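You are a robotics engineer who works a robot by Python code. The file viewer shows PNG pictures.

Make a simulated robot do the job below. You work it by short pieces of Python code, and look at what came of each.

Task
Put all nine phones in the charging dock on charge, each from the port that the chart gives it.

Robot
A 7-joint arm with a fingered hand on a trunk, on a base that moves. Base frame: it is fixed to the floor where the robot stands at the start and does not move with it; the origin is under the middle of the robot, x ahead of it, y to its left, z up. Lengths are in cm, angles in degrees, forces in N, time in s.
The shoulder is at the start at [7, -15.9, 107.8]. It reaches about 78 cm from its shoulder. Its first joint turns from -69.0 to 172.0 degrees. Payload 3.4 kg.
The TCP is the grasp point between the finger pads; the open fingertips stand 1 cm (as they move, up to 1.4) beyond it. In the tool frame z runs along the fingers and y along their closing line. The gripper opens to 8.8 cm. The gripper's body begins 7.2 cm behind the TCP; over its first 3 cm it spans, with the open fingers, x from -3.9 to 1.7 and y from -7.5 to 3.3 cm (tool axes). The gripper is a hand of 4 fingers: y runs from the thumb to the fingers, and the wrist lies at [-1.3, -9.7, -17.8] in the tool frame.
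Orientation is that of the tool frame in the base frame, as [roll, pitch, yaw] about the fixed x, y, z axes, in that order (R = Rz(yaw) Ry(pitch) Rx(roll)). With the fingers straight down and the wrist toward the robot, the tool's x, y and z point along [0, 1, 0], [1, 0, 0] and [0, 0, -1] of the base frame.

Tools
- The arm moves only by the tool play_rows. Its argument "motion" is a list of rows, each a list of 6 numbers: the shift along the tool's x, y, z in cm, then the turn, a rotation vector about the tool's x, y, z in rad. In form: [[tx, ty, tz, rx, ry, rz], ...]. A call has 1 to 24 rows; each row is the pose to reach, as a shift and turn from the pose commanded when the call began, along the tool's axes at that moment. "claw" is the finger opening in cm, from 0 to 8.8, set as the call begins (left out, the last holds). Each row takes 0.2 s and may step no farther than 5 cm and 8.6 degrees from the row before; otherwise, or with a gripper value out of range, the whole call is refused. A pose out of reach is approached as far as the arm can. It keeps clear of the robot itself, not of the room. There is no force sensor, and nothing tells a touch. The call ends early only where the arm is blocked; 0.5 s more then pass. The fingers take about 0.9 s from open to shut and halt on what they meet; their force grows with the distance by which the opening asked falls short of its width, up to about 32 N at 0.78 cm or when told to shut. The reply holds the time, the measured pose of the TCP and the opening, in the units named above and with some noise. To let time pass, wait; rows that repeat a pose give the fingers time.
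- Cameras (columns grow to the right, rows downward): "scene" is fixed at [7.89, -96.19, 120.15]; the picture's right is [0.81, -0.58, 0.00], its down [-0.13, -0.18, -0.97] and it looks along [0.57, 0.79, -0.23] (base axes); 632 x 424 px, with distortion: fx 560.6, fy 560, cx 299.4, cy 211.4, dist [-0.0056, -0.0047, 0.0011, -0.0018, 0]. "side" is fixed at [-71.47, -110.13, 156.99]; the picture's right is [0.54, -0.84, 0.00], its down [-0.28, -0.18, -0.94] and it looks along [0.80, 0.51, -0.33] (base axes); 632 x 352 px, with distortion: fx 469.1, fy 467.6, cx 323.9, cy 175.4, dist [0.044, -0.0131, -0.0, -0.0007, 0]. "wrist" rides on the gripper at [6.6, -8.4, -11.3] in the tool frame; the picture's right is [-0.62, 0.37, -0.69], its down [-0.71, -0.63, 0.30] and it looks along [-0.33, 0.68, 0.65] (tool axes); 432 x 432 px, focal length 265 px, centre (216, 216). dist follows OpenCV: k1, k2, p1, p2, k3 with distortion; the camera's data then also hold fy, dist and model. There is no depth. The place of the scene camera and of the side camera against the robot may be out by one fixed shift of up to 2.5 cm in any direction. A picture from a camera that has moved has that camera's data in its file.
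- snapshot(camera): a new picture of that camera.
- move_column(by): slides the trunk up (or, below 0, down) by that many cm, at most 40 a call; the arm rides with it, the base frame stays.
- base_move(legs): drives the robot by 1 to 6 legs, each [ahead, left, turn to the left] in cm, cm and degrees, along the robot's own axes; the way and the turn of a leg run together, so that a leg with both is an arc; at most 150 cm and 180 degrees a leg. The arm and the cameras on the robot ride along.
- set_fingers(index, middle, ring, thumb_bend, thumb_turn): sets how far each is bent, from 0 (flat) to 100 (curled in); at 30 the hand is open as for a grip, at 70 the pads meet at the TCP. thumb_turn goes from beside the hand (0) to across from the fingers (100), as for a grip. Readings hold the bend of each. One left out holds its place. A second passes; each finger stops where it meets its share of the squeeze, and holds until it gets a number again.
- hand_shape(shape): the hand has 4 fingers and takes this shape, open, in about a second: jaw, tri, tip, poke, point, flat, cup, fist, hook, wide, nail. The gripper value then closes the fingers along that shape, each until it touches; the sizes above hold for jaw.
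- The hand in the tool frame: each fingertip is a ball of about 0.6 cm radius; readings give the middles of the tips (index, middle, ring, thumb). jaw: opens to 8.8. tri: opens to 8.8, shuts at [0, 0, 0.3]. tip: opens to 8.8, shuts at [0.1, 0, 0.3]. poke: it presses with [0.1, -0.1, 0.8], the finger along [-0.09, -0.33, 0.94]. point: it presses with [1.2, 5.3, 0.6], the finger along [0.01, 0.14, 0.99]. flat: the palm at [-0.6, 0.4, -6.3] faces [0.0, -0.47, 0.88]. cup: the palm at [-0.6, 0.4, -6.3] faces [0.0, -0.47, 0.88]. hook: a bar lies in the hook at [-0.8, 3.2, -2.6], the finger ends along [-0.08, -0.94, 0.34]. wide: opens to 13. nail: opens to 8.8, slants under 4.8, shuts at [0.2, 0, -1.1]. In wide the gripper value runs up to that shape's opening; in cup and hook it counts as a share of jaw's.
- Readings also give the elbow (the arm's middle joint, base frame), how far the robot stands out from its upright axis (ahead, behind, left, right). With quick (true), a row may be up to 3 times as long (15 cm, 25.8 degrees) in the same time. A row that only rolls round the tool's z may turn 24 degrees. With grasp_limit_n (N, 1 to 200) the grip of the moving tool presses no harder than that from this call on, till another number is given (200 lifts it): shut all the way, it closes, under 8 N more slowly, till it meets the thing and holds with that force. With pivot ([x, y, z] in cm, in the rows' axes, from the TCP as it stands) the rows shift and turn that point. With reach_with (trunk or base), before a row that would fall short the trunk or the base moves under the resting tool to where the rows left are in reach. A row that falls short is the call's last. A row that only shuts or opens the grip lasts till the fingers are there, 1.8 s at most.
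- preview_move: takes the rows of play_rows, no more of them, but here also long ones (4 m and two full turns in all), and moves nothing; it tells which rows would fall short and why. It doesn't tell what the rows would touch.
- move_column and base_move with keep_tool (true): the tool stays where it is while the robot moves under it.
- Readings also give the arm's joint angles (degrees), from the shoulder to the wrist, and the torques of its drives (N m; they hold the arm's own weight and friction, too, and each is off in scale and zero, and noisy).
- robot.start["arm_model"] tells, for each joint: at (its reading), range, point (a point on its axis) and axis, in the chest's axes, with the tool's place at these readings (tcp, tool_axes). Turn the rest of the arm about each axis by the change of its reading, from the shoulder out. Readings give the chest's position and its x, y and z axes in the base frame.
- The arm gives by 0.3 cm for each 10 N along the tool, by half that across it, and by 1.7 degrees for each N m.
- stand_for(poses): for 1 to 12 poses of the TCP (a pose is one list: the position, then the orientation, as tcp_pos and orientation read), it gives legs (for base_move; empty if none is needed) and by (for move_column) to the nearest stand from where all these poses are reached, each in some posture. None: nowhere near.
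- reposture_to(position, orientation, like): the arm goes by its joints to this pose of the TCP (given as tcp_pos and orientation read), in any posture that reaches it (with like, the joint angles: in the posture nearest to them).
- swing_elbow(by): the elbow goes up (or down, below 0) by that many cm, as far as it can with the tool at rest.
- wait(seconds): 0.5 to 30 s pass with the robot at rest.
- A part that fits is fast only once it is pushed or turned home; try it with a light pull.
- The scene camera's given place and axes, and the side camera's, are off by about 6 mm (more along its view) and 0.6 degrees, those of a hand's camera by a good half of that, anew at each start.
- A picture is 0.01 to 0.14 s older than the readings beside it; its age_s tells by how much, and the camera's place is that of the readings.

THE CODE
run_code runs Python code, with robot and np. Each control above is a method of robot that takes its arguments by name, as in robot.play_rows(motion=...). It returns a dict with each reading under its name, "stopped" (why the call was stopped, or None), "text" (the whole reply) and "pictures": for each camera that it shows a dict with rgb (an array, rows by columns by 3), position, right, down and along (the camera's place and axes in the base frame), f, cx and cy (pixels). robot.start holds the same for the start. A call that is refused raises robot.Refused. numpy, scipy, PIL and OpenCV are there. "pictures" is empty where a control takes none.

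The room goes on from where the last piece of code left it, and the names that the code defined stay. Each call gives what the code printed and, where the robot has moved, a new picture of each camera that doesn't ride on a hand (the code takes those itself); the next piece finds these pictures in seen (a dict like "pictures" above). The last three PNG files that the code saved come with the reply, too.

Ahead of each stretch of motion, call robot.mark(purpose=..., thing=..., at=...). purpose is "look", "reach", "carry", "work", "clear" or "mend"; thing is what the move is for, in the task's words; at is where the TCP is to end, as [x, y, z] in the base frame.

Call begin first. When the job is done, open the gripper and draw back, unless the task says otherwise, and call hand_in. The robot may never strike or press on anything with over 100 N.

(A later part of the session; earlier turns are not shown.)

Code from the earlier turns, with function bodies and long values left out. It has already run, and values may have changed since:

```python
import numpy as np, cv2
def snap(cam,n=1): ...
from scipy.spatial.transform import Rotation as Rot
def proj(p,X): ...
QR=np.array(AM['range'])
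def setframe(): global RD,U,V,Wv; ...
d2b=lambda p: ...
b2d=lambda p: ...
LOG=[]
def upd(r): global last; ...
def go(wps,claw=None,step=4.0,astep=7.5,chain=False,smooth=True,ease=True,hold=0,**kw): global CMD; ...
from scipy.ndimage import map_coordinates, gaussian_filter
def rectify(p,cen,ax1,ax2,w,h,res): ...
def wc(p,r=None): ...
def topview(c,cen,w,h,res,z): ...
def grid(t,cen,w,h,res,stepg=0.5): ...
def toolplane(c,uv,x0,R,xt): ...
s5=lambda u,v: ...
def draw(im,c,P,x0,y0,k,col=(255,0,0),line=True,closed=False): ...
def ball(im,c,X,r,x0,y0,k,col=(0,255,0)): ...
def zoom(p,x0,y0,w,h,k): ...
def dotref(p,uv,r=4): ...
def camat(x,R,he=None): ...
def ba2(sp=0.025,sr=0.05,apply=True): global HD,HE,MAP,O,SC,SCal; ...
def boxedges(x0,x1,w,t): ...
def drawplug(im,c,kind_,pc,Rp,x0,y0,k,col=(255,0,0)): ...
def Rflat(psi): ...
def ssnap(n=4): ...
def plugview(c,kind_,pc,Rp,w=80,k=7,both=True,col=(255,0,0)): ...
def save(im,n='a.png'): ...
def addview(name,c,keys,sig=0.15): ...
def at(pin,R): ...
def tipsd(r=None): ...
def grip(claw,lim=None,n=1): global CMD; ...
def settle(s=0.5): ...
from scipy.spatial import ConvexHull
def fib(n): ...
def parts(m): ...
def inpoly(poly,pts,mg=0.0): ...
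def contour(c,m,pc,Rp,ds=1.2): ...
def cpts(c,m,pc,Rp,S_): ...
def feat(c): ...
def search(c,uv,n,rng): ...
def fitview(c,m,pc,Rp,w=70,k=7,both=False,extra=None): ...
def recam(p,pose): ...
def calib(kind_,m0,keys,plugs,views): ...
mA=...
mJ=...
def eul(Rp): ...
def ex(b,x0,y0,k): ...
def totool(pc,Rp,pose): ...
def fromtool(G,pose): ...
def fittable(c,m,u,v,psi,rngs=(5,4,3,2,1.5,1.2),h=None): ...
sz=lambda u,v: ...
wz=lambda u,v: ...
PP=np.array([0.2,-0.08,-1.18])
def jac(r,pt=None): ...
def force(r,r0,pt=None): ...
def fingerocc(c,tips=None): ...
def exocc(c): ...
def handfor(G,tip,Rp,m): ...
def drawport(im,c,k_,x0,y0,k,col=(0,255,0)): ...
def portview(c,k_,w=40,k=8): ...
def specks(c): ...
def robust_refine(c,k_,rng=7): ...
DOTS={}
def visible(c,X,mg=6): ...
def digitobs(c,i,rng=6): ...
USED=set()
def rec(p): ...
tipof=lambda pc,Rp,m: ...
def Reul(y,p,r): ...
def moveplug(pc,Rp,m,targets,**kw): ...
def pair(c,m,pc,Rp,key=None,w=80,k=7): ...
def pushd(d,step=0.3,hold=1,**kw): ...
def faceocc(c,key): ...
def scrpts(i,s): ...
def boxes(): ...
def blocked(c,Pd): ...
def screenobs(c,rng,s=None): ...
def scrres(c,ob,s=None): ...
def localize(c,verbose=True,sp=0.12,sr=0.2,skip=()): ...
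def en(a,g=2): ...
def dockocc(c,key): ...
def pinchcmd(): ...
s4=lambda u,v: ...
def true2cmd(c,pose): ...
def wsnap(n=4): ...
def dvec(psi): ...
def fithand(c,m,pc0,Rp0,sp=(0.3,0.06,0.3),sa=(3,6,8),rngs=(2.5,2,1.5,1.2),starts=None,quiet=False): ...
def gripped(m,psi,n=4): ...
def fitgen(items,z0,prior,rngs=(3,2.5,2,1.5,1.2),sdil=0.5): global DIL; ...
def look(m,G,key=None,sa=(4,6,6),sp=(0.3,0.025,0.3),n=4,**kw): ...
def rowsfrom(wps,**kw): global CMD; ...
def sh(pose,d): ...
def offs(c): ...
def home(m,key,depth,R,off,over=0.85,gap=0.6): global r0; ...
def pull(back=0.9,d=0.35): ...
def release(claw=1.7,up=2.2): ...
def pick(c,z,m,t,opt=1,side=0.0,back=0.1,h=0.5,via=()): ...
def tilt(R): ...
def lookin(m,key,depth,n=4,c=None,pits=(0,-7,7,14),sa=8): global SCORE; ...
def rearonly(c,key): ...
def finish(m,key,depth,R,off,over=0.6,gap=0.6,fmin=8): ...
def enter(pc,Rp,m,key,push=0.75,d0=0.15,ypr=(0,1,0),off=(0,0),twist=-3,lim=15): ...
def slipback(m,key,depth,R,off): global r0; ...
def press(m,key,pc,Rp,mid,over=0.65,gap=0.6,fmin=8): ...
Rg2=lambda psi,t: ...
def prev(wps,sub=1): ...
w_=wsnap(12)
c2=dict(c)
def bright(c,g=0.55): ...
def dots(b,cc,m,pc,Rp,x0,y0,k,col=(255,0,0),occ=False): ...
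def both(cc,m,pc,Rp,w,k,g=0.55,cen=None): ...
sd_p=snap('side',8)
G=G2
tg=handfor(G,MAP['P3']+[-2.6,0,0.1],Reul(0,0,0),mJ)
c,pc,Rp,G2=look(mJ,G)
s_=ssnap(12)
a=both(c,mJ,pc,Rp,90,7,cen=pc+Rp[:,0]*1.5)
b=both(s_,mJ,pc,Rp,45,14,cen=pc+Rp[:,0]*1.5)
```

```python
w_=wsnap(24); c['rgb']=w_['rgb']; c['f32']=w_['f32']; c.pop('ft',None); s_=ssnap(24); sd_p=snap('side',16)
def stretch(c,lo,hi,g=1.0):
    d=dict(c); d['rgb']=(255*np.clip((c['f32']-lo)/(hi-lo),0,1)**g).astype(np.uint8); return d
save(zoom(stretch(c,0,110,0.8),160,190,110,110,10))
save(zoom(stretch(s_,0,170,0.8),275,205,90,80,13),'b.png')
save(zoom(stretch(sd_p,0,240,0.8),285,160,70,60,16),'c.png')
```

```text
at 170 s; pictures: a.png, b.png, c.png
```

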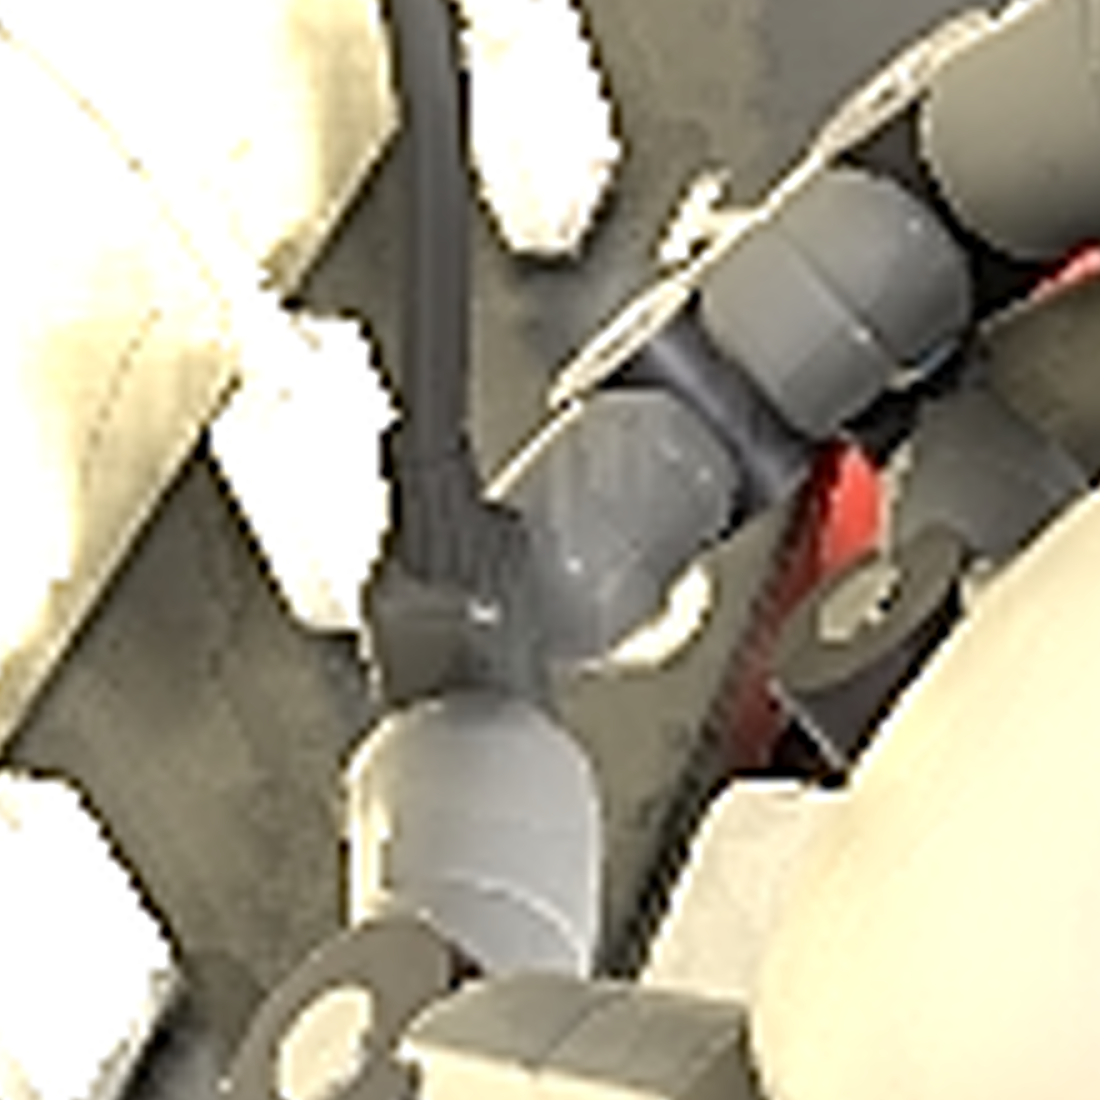

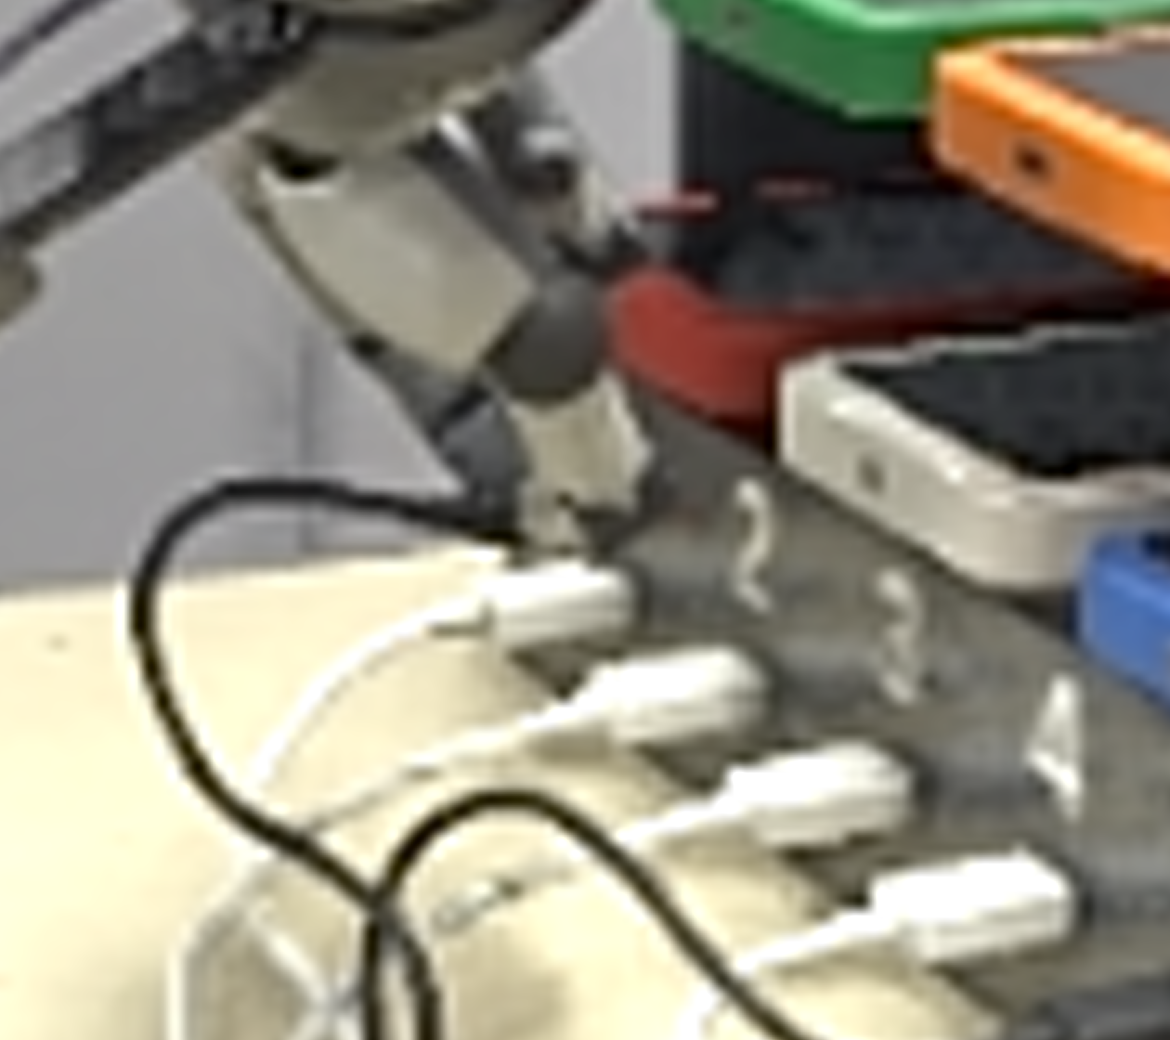

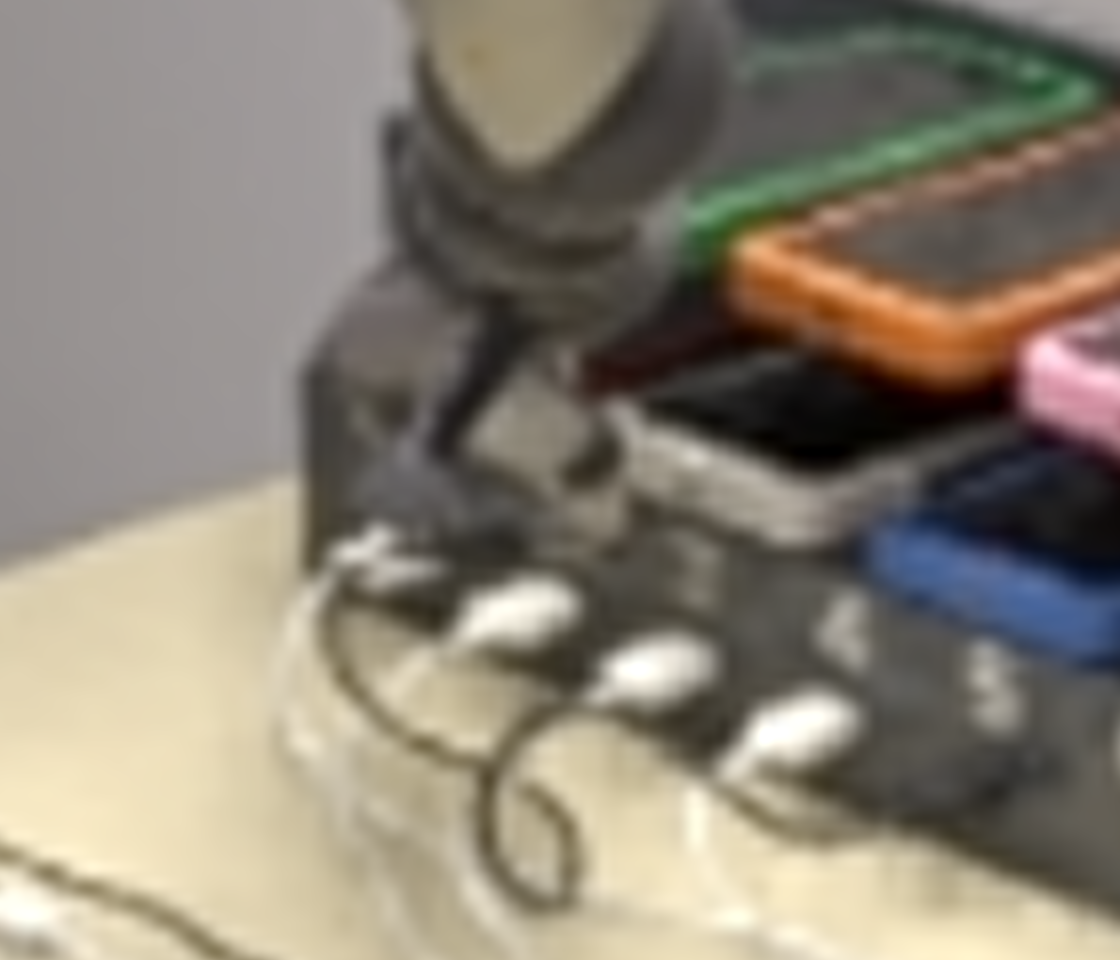

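```python
_th=np.linspace(0,2*np.pi,12,endpoint=False); _cq=np.c_[np.cos(_th),np.sin(_th)]
_parts0=parts if '_parts0' not in globals() else _parts0; _contour0=contour if '_contour0' not in globals() else _contour0
def parts(m):
    p=_parts0(m)
    if 'sl' in m: p=p+[(np.vstack([np.c_[np.full(12,-m['L']/2),_cq*(m['r0']-0.02)],np.c_[np.full(12,-m['L']/2-m['sl']),_cq*(m['r1']-0.02)]]),0.02)]
    return p
def contour(c,m,pc,Rp,ds=1.2):
    if 'sl' not in m: return _contour0(c,m,pc,Rp,ds)
    out=[]; polys=[]; ps=parts(m)
    for pi,(Vx,r) in enumerate(ps):
        X=pc+Vx@Rp.T; uv=proj(c,X); h=ConvexHull(uv,qhull_options='QJ').vertices; rp=r*c['f']/((X.mean(0)-c['position'])@c['along']); ns=[]
        for a,b in zip(h,np.roll(h,-1)):
            d=uv[b]-uv[a]; n=np.array([d[1],-d[0]]); ns.append(n/max(np.linalg.norm(n),1e-9))
        poly=[]
        for k,(a,b) in enumerate(zip(h,np.roll(h,-1))):
            Ln=np.linalg.norm(uv[b]-uv[a]); N=int(Ln/ds); nm=ns[k]+ns[k-1]; nm/=max(np.linalg.norm(nm),1e-9); poly+=[uv[a]+rp*nm,uv[a]+rp*ns[k],uv[b]+rp*ns[k]]
            if pi==2 and (a<12)==(b<12): continue
            if pi<2: out.append((pi,a,a,0.,nm[0],nm[1]))
            for s in (np.arange(N)+0.5)/max(N,1): out.append((pi,a,b,s,ns[k][0],ns[k][1]))
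        polys.append(np.array(poly))
    S_=np.array(out); uv=cpts(c,m,pc,Rp,S_); keep=np.ones(len(S_),bool); cl=Rp.T@(c['position']-pc)
    keep&=~((S_[:,0]>0)&inpoly(polys[0],uv,1.0))
    if cl[0]>m['L']/2: keep&=~((S_[:,0]==0)&inpoly(polys[1],uv,1.0))
    keep&=~((S_[:,0]==0)&inpoly(polys[2],uv,1.0))
    if 'occ' in c:
        for poly in c['occ']: keep&=~inpoly(poly,uv,1.5)
    keep&=(uv>3).all(1)&(uv[:,0]<c['rgb'].shape[1]-4)&(uv[:,1]<c['rgb'].shape[0]-4)
    return S_[keep],polys
def wire(b,cc,m,pc,Rp,x0,y0,k,col=(0,255,0)):
    "rear face outline, long edges, strain relief rings"
    L,W,T,r=m['L']/2,m['W']/2,m['T']/2,m['r']; q=r*0.29
    P=lambda a:pc+np.array(a)@Rp.T
    for x in(-L+q,L-q): draw(b,cc,P([[x,-W+q*1.4,-T+q*1.4],[x,W-q*1.4,-T+q*1.4],[x,W-q*1.4,T-q*1.4],[x,-W+q*1.4,T-q*1.4]]),x0,y0,k,col,closed=True)
    draw(b,cc,P([[-L+q,-W+q,T-q],[L-q,-W+q,T-q]]),x0,y0,k,col)
    if 'sl' in m:
        draw(b,cc,P(np.c_[np.full(12,-L),_cq*m['r0']]),x0,y0,k,col,closed=True); draw(b,cc,P(np.c_[np.full(12,-L-m['sl']),_cq*m['r1']]),x0,y0,k,col,closed=True)
    return b
mJs=dict(mJ,sl=0.9,r0=0.27,r1=0.2)
pcA,RpA=fromtool(G,c2['pose'])
def ov(cc,m,pc,Rp,x0=175,y0=220,w=60,k=10,lo=0,hi=110):
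    a=zoom(stretch(cc,lo,hi,0.8),x0,y0,w,w,k); b=dots(a.copy(),cc,m,pc,Rp,x0,y0,k); return np.vstack([a,wire(b,cc,m,pc,Rp,x0,y0,k)])
def pitched(G,pose,p,y=0,ro=0,d=(0,0,0),piv=None):
    pc,Rp=fromtool(G,pose); piv=pose[0]+pose[1]@np.array([0.22,-0.45,-1.1]) if piv is None else piv
    dR=Rp@Rot.from_euler('ZYX',[y,-p,ro],degrees=True).as_matrix()@Rp.T; return piv+dR@(pc-piv)+Rp@np.array(d,float),dR@Rp
save(np.hstack([ov(c2,mJs,pcA,RpA,hi=90),ov(c,mJs,*pitched(G,c['pose'],-13))]))
```

```text
at 170 s; pictures: a.png
```

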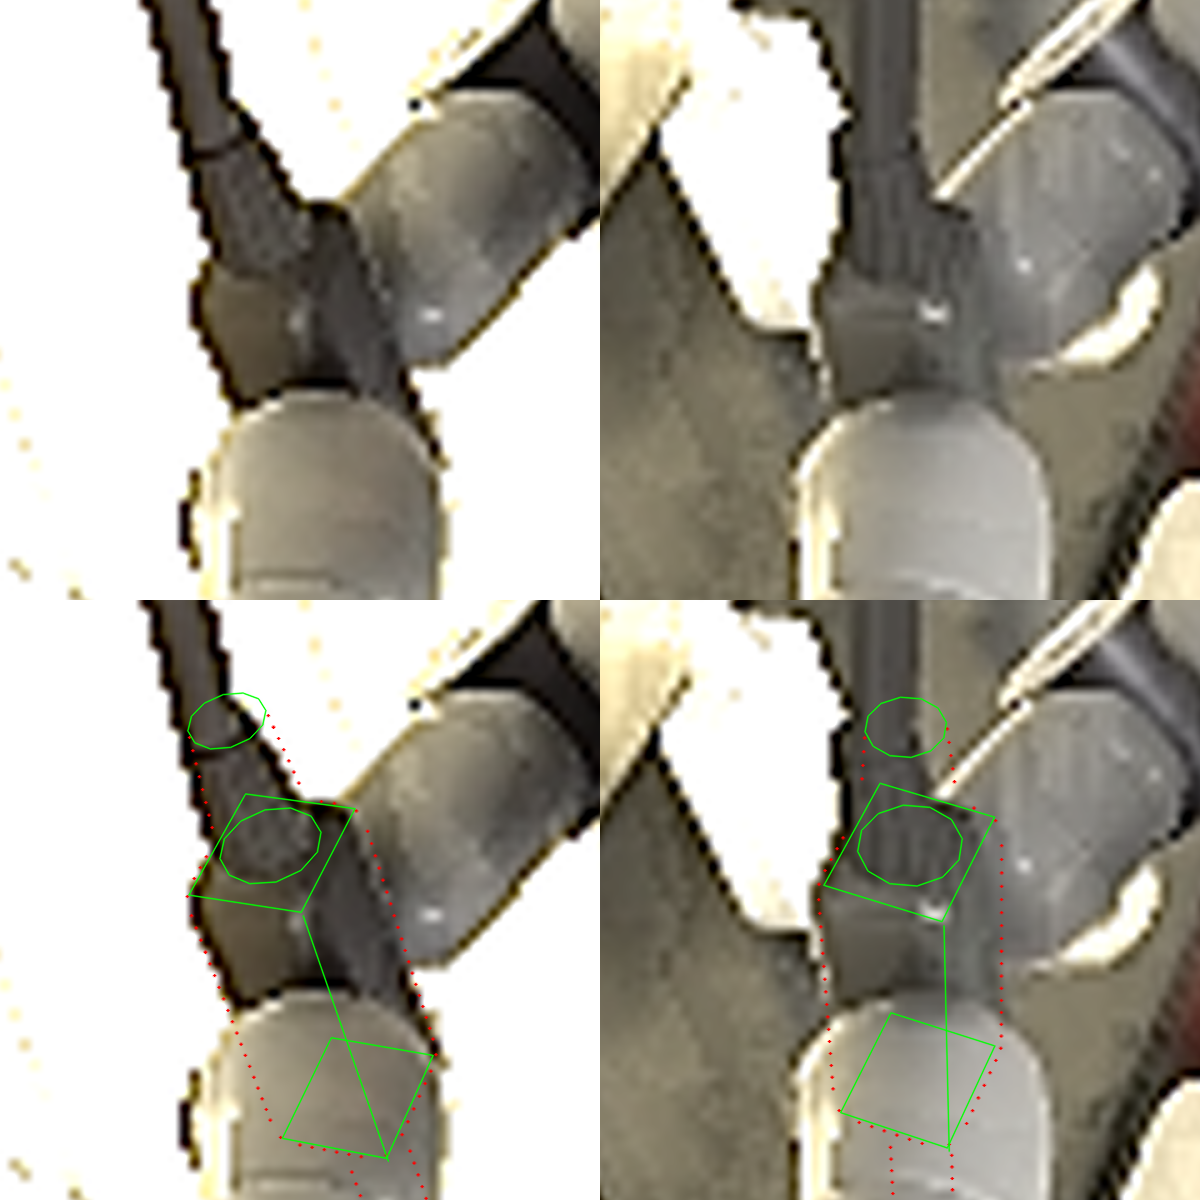

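```python
def boost(c,k=70):
    a=c['f32']; L=a.mean(2); ch=(a[...,0]-a[...,2])/(L+25)*150
    c['ft']=[gaussian_filter(np.log(L+12)*k,0.6),gaussian_filter(ch*2.2,0.7)]; return c
def fitpinch(c,m,G,starts=(0,-8,8),sp=(0.25,0.04,0.15),sa=(2.5,10,5),rngs=(2.5,2,1.5,1.2),more=(),quiet=False):
    "params: shift along plug axes, yaw, pitch, roll about the pinch"
    sig=np.r_[sp,sa]; best=None
    def items(z):
        pc,Rp=pitched(G,c['pose'],z[4],z[3],z[5],z[:3]); return [(cc,m,pc,Rp) for cc in (c,)+tuple(more)]
    for p in starts:
        z,sd_,rms,dat=fitgen(items,np.array([0,0,0,0,p,0.]),lambda z:z/sig,rngs); _,_,pc,Rp=items(z)[0]; S_,tg,w=dat[0]
        e=((cpts(c,m,pc,Rp,S_)-tg)*S_[:,4:6]).sum(1); sc=(np.sqrt(w)*np.exp(-(e/0.45)**2)).sum()/(len(w)+5)-0.012*np.sum((z/sig)**2)
        if not quiet: print(p,'->',z,'sd',sd_[3:],'score %.2f dil %.2f'%(sc,DIL),'tip',tipof(pc,Rp,m))
        if best is None or sc>best[0]: best=(sc,pc,Rp)
    _,pc,Rp=best; print('tip',tipof(pc,Rp,m),'ypr',eul(Rp),'score %.2f'%best[0]); return pc,Rp,totool(pc,Rp,c['pose'])
TH=np.array([[194,268],[197,261],[203,258],[210,257.5],[216,260],[220,266],[222,290],[190,290]])
for cc in (c,c2): cc['occ']=[TH]; boost(cc)
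mJs=dict(mJ,sl=0.85,r0=0.26,r1=0.19)
pcA,RpA,GA=fitpinch(c2,mJs,G)
pc,Rp,G2=fitpinch(c,mJs,G,starts=(-4,-8,-12,-16))
save(np.hstack([ov(c2,mJs,pcA,RpA,hi=90),ov(c,mJs,pc,Rp)]))
```

```text
0 -> [-0.02  0.01  0.01 -0.36  2.6  -4.58] sd [1.61 1.52 2.91] score 0.48 dil -0.04 tip [-16.29  -8.32   5.77]
-8 -> [-0.02  0.01  0.01 -0.35  2.58 -4.62] sd [1.61 1.52 2.9 ] score 0.48 dil -0.04 tip [-16.3   -8.31   5.77]
8 -> [-0.02  0.01  0.01 -0.36  2.59 -4.58] sd [1.61 1.52 2.91] score 0.48 dil -0.04 tip [-16.29  -8.32   5.77]
tip [-16.29  -8.32   5.77] ypr [-84.01   3.9   -5.39] score 0.48
-4 -> [ 0.02  0.    0.02 -0.37 -6.65 -3.02] sd [1.62 1.56 3.03] score 0.33 dil 0.20 tip [-3.36  9.64  6.94]
-8 -> [ 0.02  0.    0.02 -0.38 -6.7  -2.96] sd [1.62 1.56 3.02] score 0.33 dil 0.21 tip [-3.36  9.64  6.94]
-12 -> [ 0.02  0.    0.02 -0.38 -6.79 -3.13] sd [1.62 1.55 3.02] score 0.31 dil 0.19 tip [-3.36  9.64  6.93]
-16 -> [ 0.02  0.    0.02 -0.37 -6.7  -2.99] sd [1.62 1.52 3.02] score 0.35 dil 0.18 tip [-3.36  9.65  6.94]
tip [-3.36  9.65  6.94] ypr [-0.38 -7.03 -2.81] score 0.35
at 170 s; pictures: a.png
```

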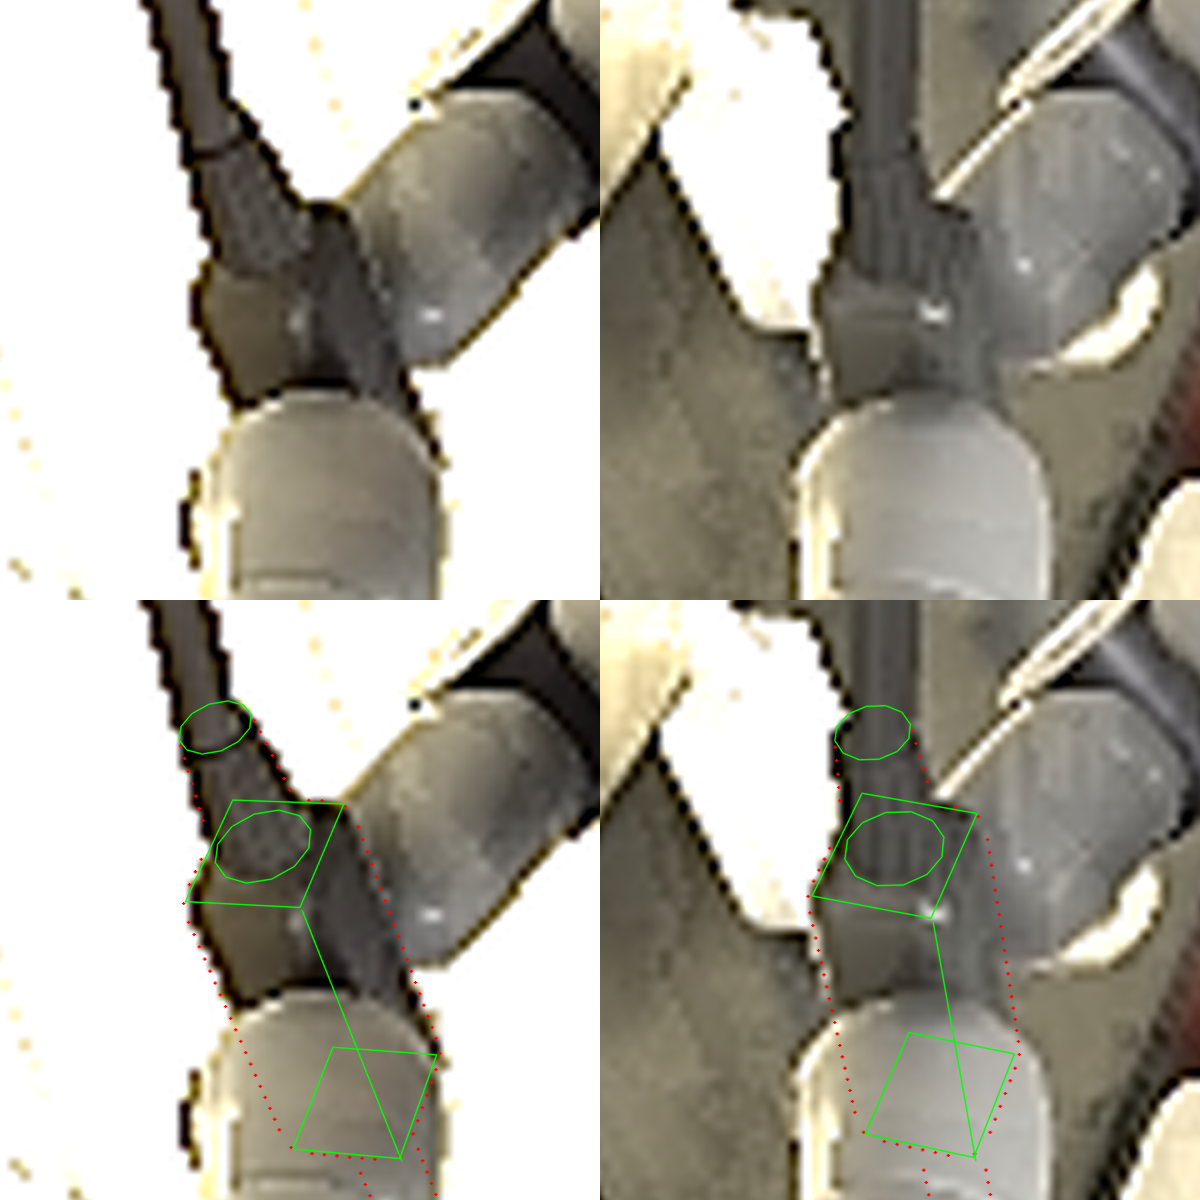

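```python
print(QR.T)
pc,Rp=pitched(G2,c['pose'],-2); print(tipof(pc,Rp,mJ),eul(Rp)); G=totool(pc,Rp,c['pose'])
P=MAP['P3']
robot.mark(purpose='work',thing='round plug into the white phone',at=[float(x) for x in handfor(G,P+[1.3,0,0],Reul(0,0,-3),mJ)[0]])
r0=moveplug(pc,Rp,mJ,[(P+[-0.45,0,0.0],Reul(0,0,-3))],step=0.7,astep=3,hold=1)
c=localize(wsnap(16)); c['occ']=[TH]; boost(c)
pc,Rp,G2=fitpinch(c,mJs,G,starts=(-4,0,4))
s_=ssnap(24)
uv=proj(s_,d2b(P))[0]; x0,y0=int(uv[0]-26),int(uv[1]-15); a=zoom(stretch(s_,0,190,0.8),x0,y0,40,30,20); b=dots(a.copy(),s_,mJs,pc,Rp,x0,y0,20); drawport(b,s_,'P3',x0,y0,20)
save(np.hstack([ov(c,mJs,pc,Rp),np.vstack([a,b])])); save(zoom(c,0,0,432,432,2),'b.png')
```

```text
[[ -66.  -23. -147.    2. -164. -115. -172.]
 [ 170.  147.  147.  144.  164.  115.  172.]]
[-3.38  9.64  6.86] [-0.48 -9.03 -2.82]
rows 5 t 171.7 tcp [-2.51  9.81  7.07] err [ 0.08 -0.14  0.08] ang 0.25 open 0.32 q [112, 44, 34, 97, 28, -9, -162]
loc: tcp shift [-0.07  0.12 -0.2 ] rot [-0.58 -0.13 -0.18] sd [0.06 0.07 0.02] {'P4': 0.1, 'n1': 0.1, 'n3': 0.6, 'n4': 0.3, 'T23': 0.2, 'T24': 0.0} edges 0 
-4 -> [-0.    0.   -0.   -0.41 -0.35 -3.98] sd [1.63 1.35 2.83] score 0.46 dil -0.18 tip [-1.    9.45  7.27]
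0 -> [-0.    0.   -0.   -0.4  -0.34 -3.97] sd [1.63 1.34 2.83] score 0.46 dil -0.18 tip [-1.    9.45  7.27]
4 -> [-0.01  0.   -0.   -0.4  -0.34 -3.98] sd [1.63 1.34 2.83] score 0.46 dil -0.18 tip [-1.01  9.45  7.27]
tip [-1.    9.45  7.27] ypr [-0.06 -0.32 -6.74] score 0.46
at 172 s; pictures: scene, side, a.png, b.png
```

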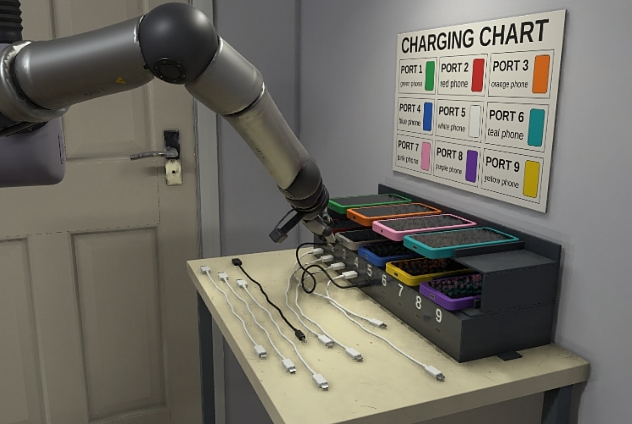

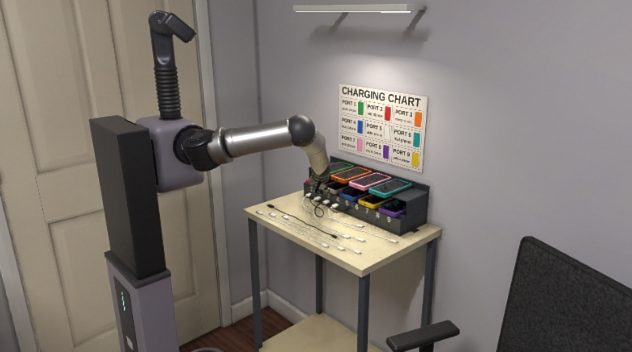

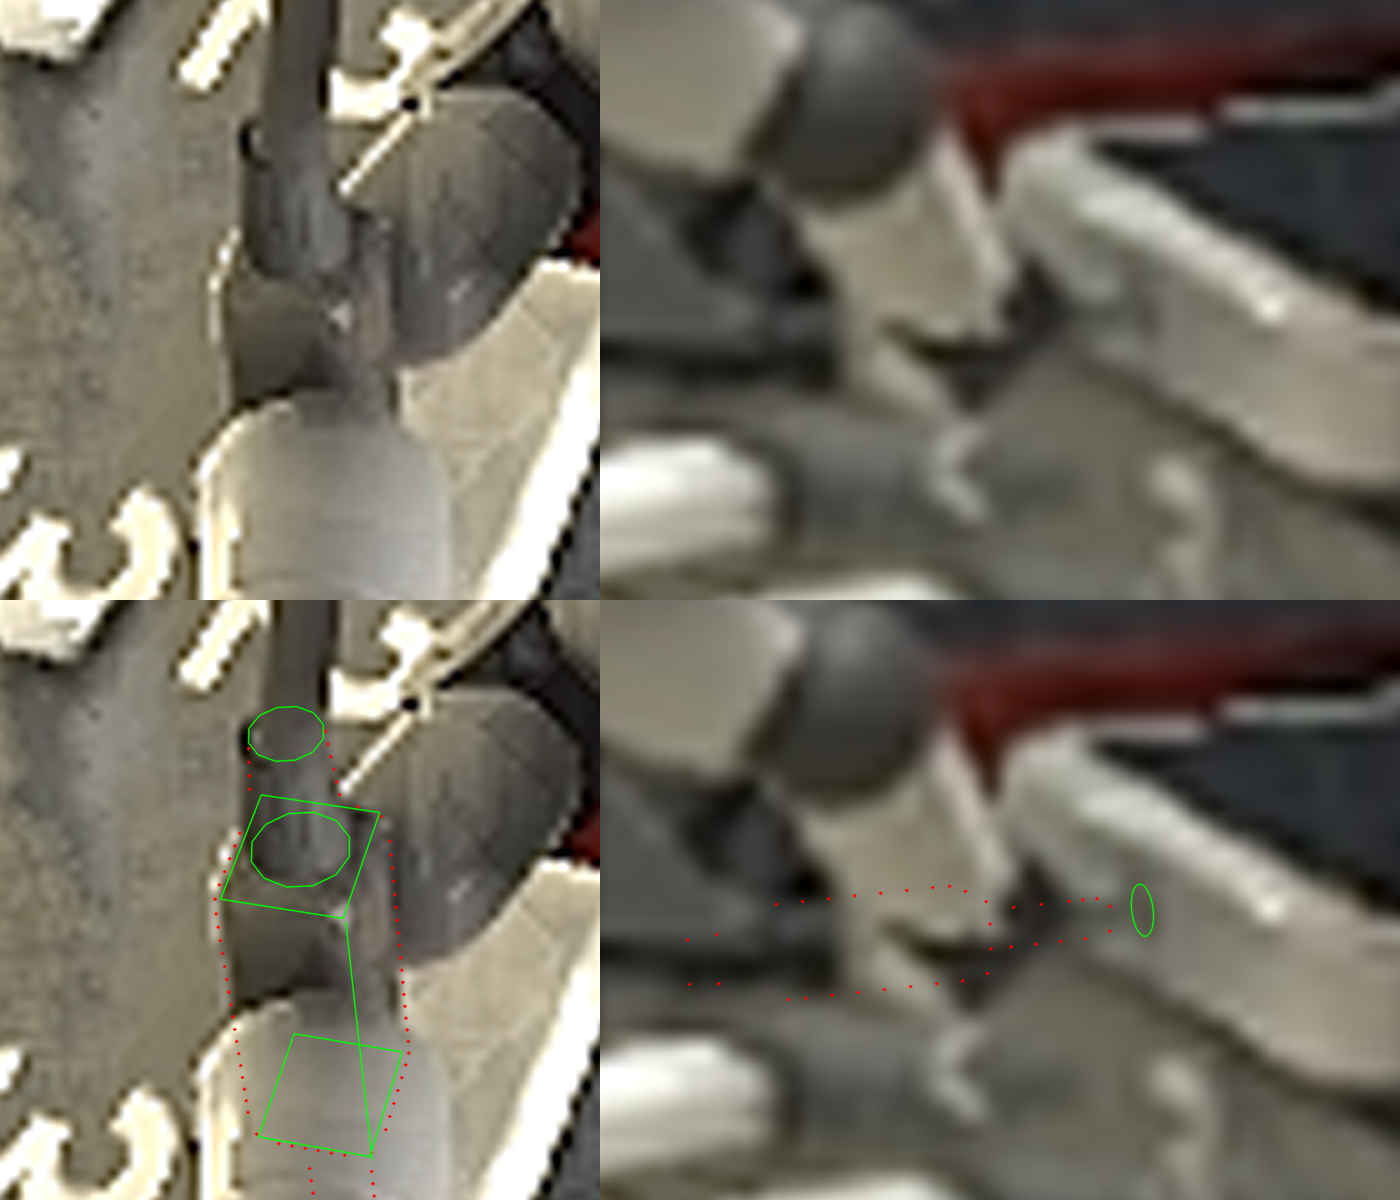

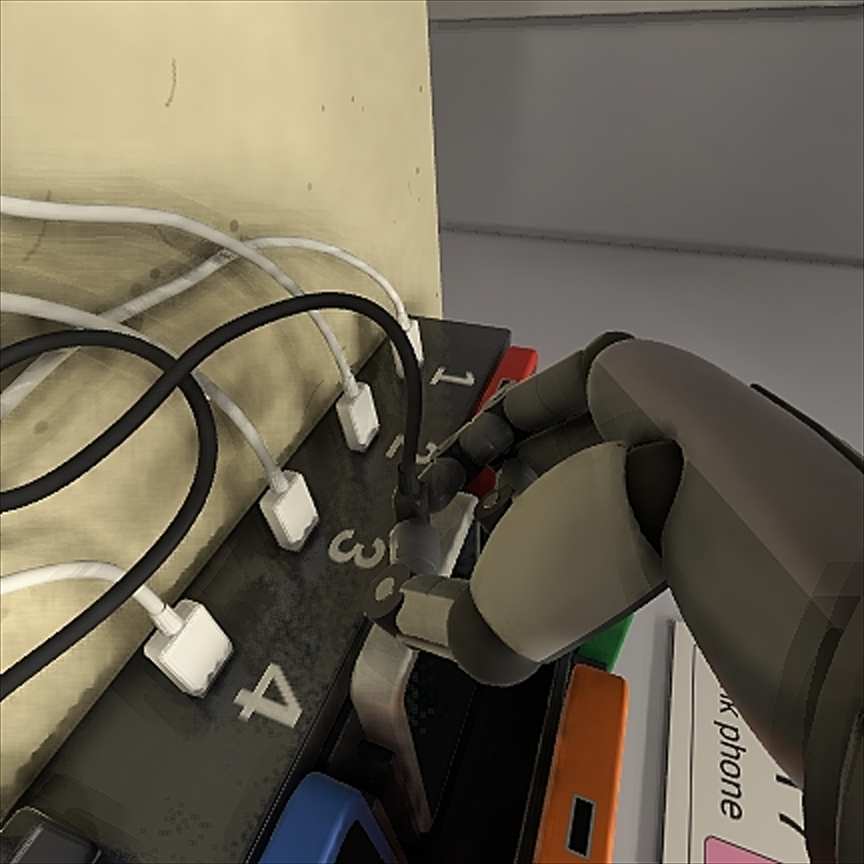

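```python
def dockover(c,k=3,x0=0,y0=100,w=380,h=332):
    b=zoom(bright(c,0.65),x0,y0,w,h,k)
    for P_ in ([[0,v,0] for v in np.linspace(-24.95,24.95,60)],[[0,24.95,h_] for h_ in(0,6)],[[0,v,5.95] for v in np.linspace(-24.95,24.95,60)]):
        X=d2b(P_); X=X[(X-c['position'])@c['along']>2]
        for q in proj(c,X): cv2.circle(b,tuple(np.round(((q-[x0,y0]+0.5)*k-0.5)*16).astype(int)),20,(0,255,0),-1,cv2.LINE_AA,4)
    for k_ in MAP:
        if k_[0]=='P' and (d2b(MAP[k_])-c['position'])@c['along']>2: drawport(b,c,k_,x0,y0,k)
        if k_[0]=='D' and k_ in USED and (d2b(MAP[k_])-c['position'])@c['along']>2: dots(b,c,mA,d2b(MAP[k_]-[mA['L']/2+0.02,0,0]),RD,x0,y0,k)
    for k_ in DOTS:
        X=d2b(np.r_[DOTS[k_],0])
        if (X-c['position'])@c['along']>2: cv2.circle(b,tuple(np.round(((proj(c,X)[0]-[x0,y0]+0.5)*k-0.5)*16).astype(int)),100,(0,0,255),1,cv2.LINE_AA,4)
    return b
save(dockover(c,3,0,0,432,432))
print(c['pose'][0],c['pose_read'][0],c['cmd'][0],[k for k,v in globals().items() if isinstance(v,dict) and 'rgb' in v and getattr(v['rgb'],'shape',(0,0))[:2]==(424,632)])
```

```text
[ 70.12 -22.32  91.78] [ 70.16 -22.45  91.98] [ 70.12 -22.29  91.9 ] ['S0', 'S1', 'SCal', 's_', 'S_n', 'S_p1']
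at 172 s; pictures: a.png
```

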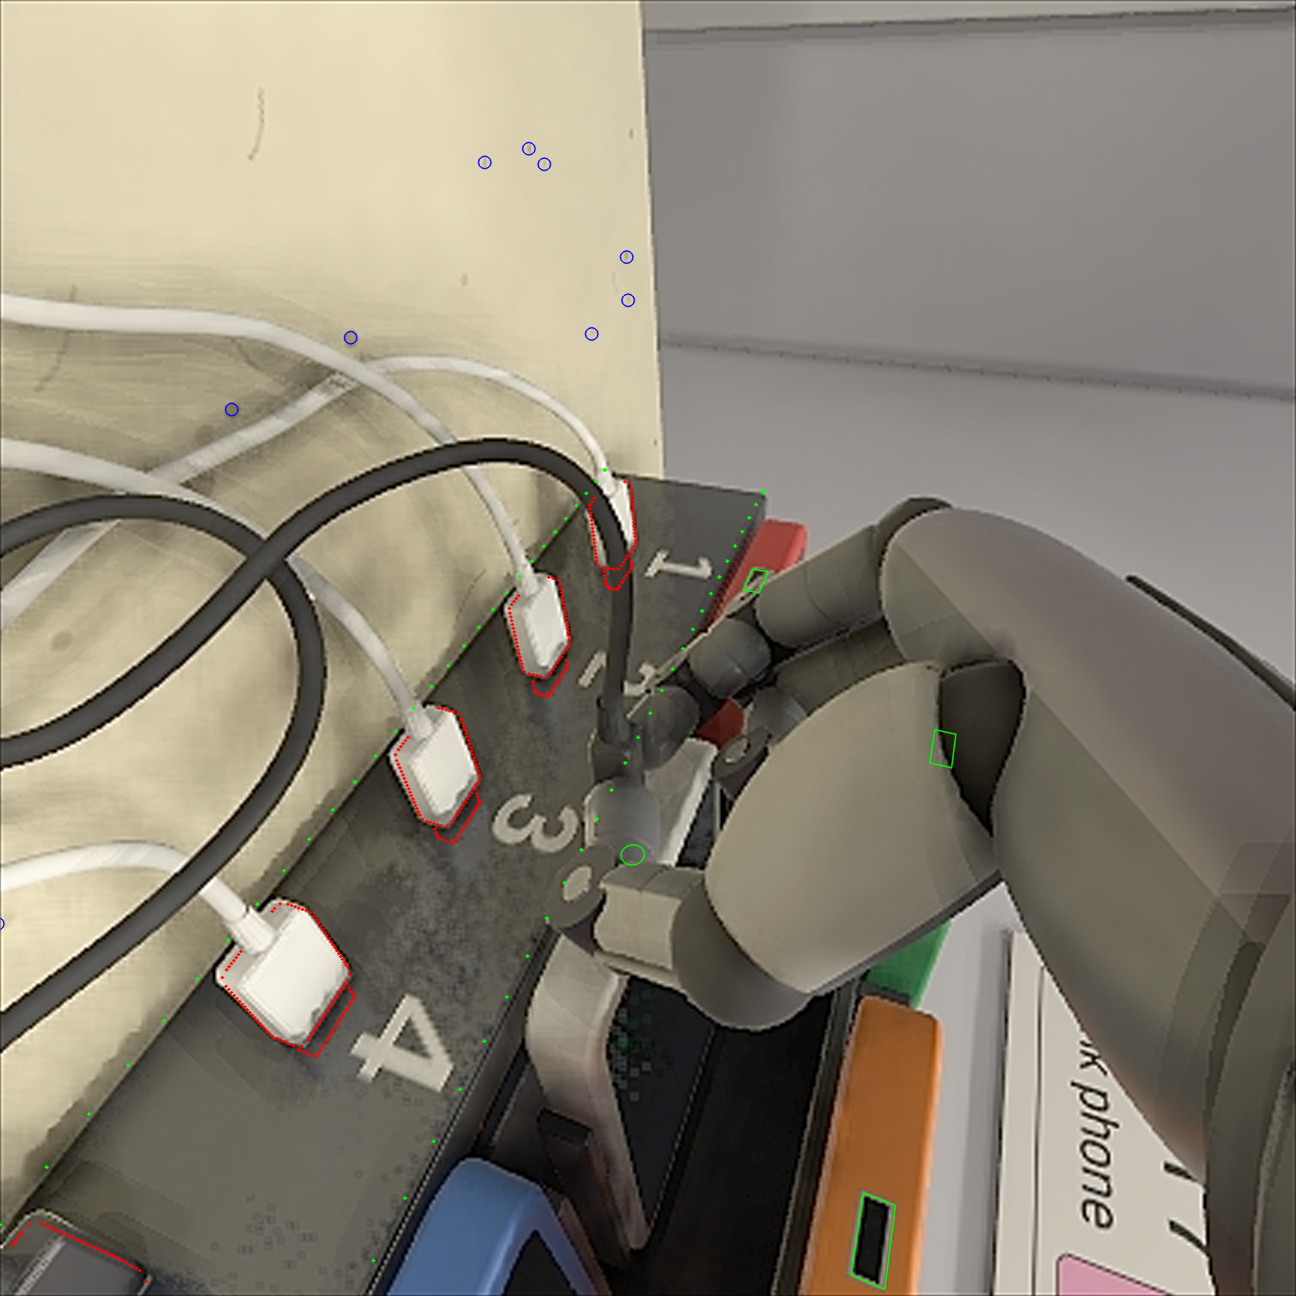

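```python
G=G2
r=moveplug(pc,Rp,mJ,[(P+[-0.2,0.02,0.03],Reul(0,0,-6.7)),(P+[0.5,0.02,0.03],Reul(0,0,-6.7))],step=0.2,astep=3,hold=1,ease=False); print('F',force(r,r0,PP),r['opening'])
def look2(m,ms,G,key,n=12,starts=(-4,0,4),sa=(2.5,10,5),sp=(0.25,0.04,0.15),k=70):
    c=localize(wsnap(n),sr=0.3); c['occ']=[thumbocc(c)]; boost(c,k)
    pc,Rp,G2=fitpinch(c,ms,G,starts=starts,quiet=True,sa=sa,sp=sp); print('depth %.2f'%(tipof(pc,Rp,m)[0]-MAP[key][0]),'inhand',G2[0])
    global s_
    s_=ssnap(16); uv=proj(s_,d2b(MAP[key]))[0]; x0,y0=int(uv[0]-26),int(uv[1]-15); a=zoom(stretch(s_,0,220,0.8),x0,y0,40,30,20); b=dots(a.copy(),s_,ms,pc,Rp,x0,y0,20); drawport(b,s_,key,x0,y0,20)
    save(np.hstack([ov(c,ms,pc,Rp,hi=110 if m is mJ else 255),np.vstack([a,b])])); return c,pc,Rp,G2
thumbocc=lambda c:TH
c,pc,Rp,G2=look2(mJ,mJs,G,'P3')
```

```text
rows 6 t 173.2 tcp [-1.78 10.03  7.04] err [-0.06 -0.08  0.05] ang 0.30 open 0.3 q [110, 44, 37, 95, 17, -9, -153]
F (array([-2.73, -0.78, -0.25]), np.float64(1.574025289622993)) 0.3
loc: tcp shift [-0.09  0.06 -0.15] rot [-0.41 -0.24 -0.1 ] sd [0.06 0.06 0.02] {'P4': 0.1, 'n1': 0.1, 'n3': 0.4, 'n4': 0.3, 'T23': 0.2, 'T24': 0.1, 'T21': 0.3} edges 0 
tip [-0.4   9.58  7.32] ypr [ -0.79   0.09 -11.17] score 0.48
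depth 0.23 inhand [ 0.46 -0.49 -0.91]
at 173 s; pictures: scene, side, a.png
```

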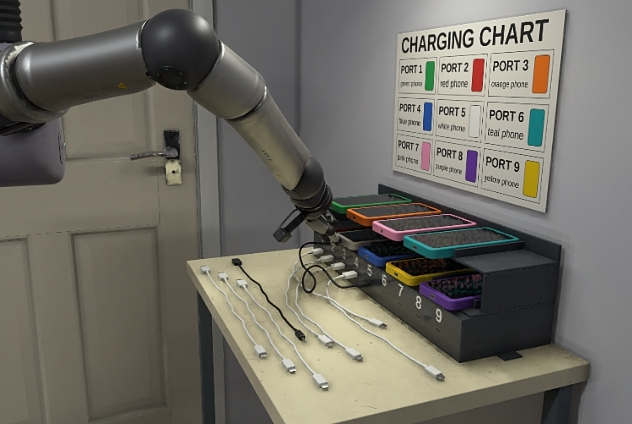

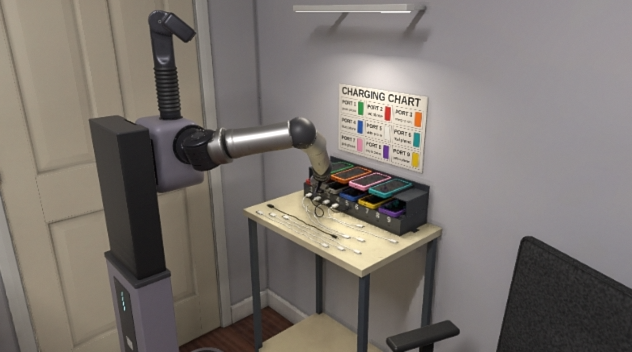

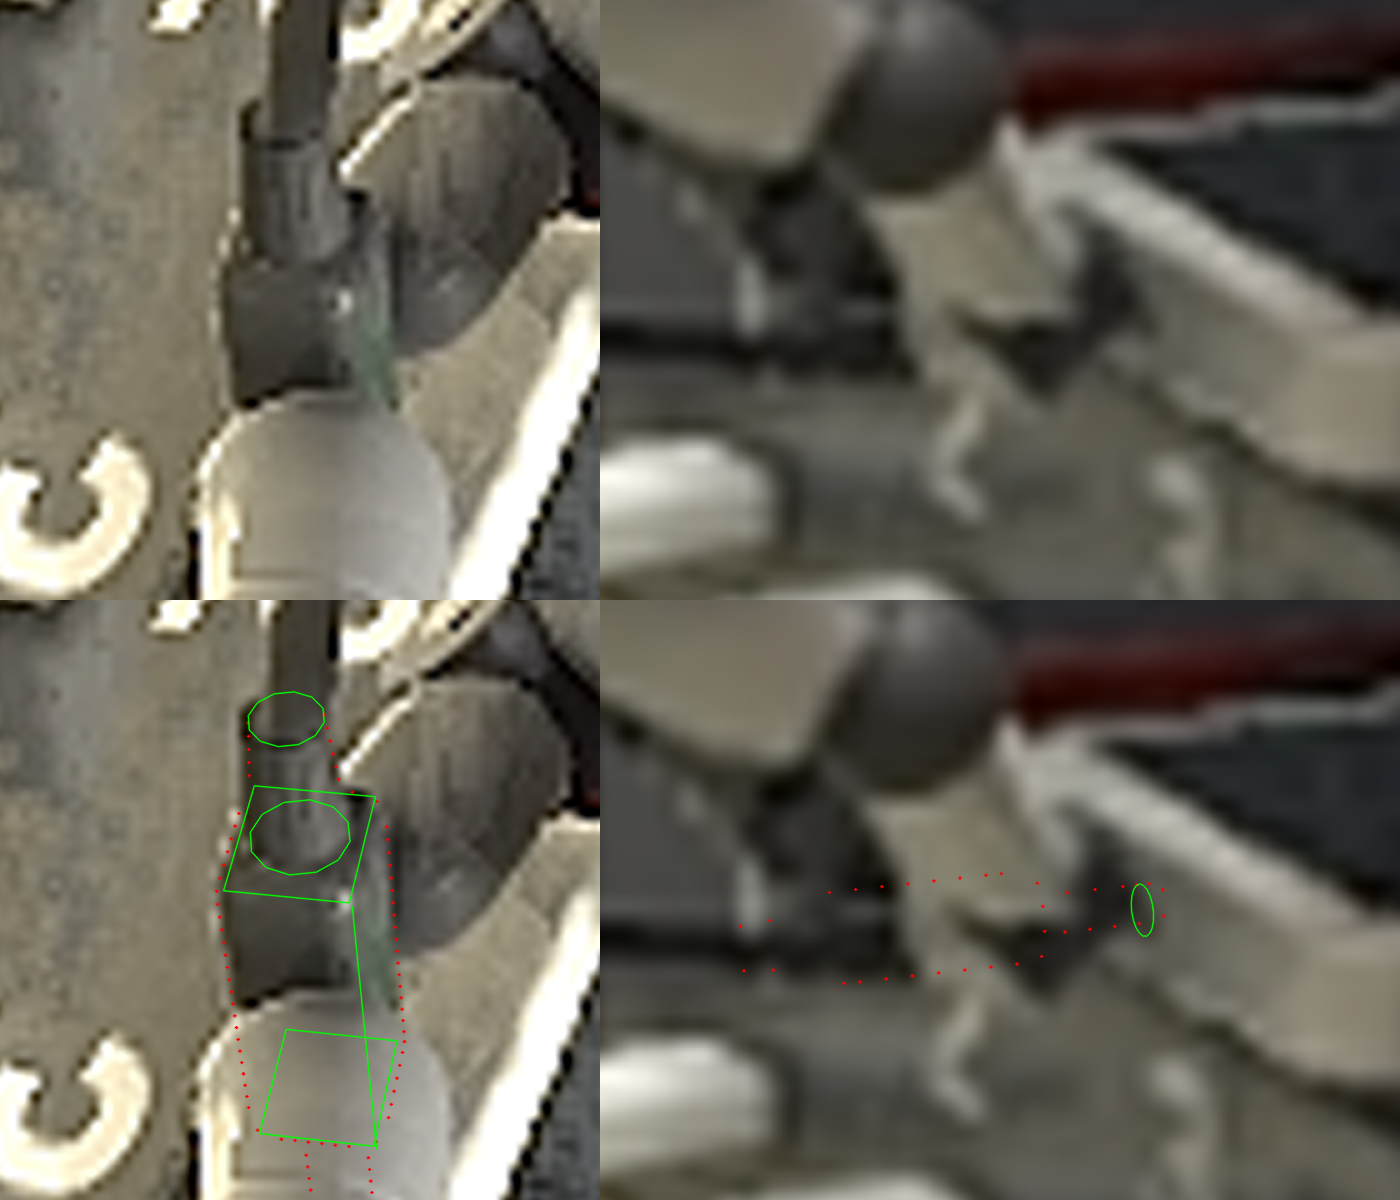

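```python
G=G2; cprev=c; sprev=s_
r=pushd([0.6,0,-0.03],step=0.2,claw=0,grasp_limit_n=12); print(r['opening'],r['fingertips'][0],r['fingertips'][3])
c,pc,Rp,G2=look2(mJ,mJs,G,'P3')
def phoneview(c,key,w=10,h=5,res=0.02):
    return rectify(c,d2b(MAP[key]+[0,0,0]),-V,-Wv,w,h,res)
save(np.vstack([np.hstack([zoom(stretch(q,0,220,0.8),325,220,60,40,10) for q in(sprev,s_)]),np.hstack([dockover(q,6,150,230,100,130) for q in(cprev,c)])]),'b.png')
```

```text
rows 5 t 174.2 tcp [-1.34 10.05  7.08] err [-0.22 -0.07  0.12] ang 0.30 open 0.26 q [110, 43, 37, 94, 17, -10, -152]
F [-2.9   0.78 -1.12] res 1.7
0.26 [0.24, 0.5, -1.02] [0.29, -1.34, -1.19]
loc: tcp shift [-0.07  0.08 -0.19] rot [-0.41 -0.23 -0.12] sd [0.06 0.05 0.02] {'P4': 0.1, 'n1': 0.1, 'n3': 0.6, 'n4': 0.4, 'T23': 0.1, 'T24': 0.1, 'T22': 0.1} edges 2 0.10
tip [-0.08  9.59  7.31] ypr [ -1.28   0.3  -11.07] score 0.53
depth 0.55 inhand [ 0.57 -0.49 -0.99]
at 174 s; pictures: scene, side, a.png, b.png
```

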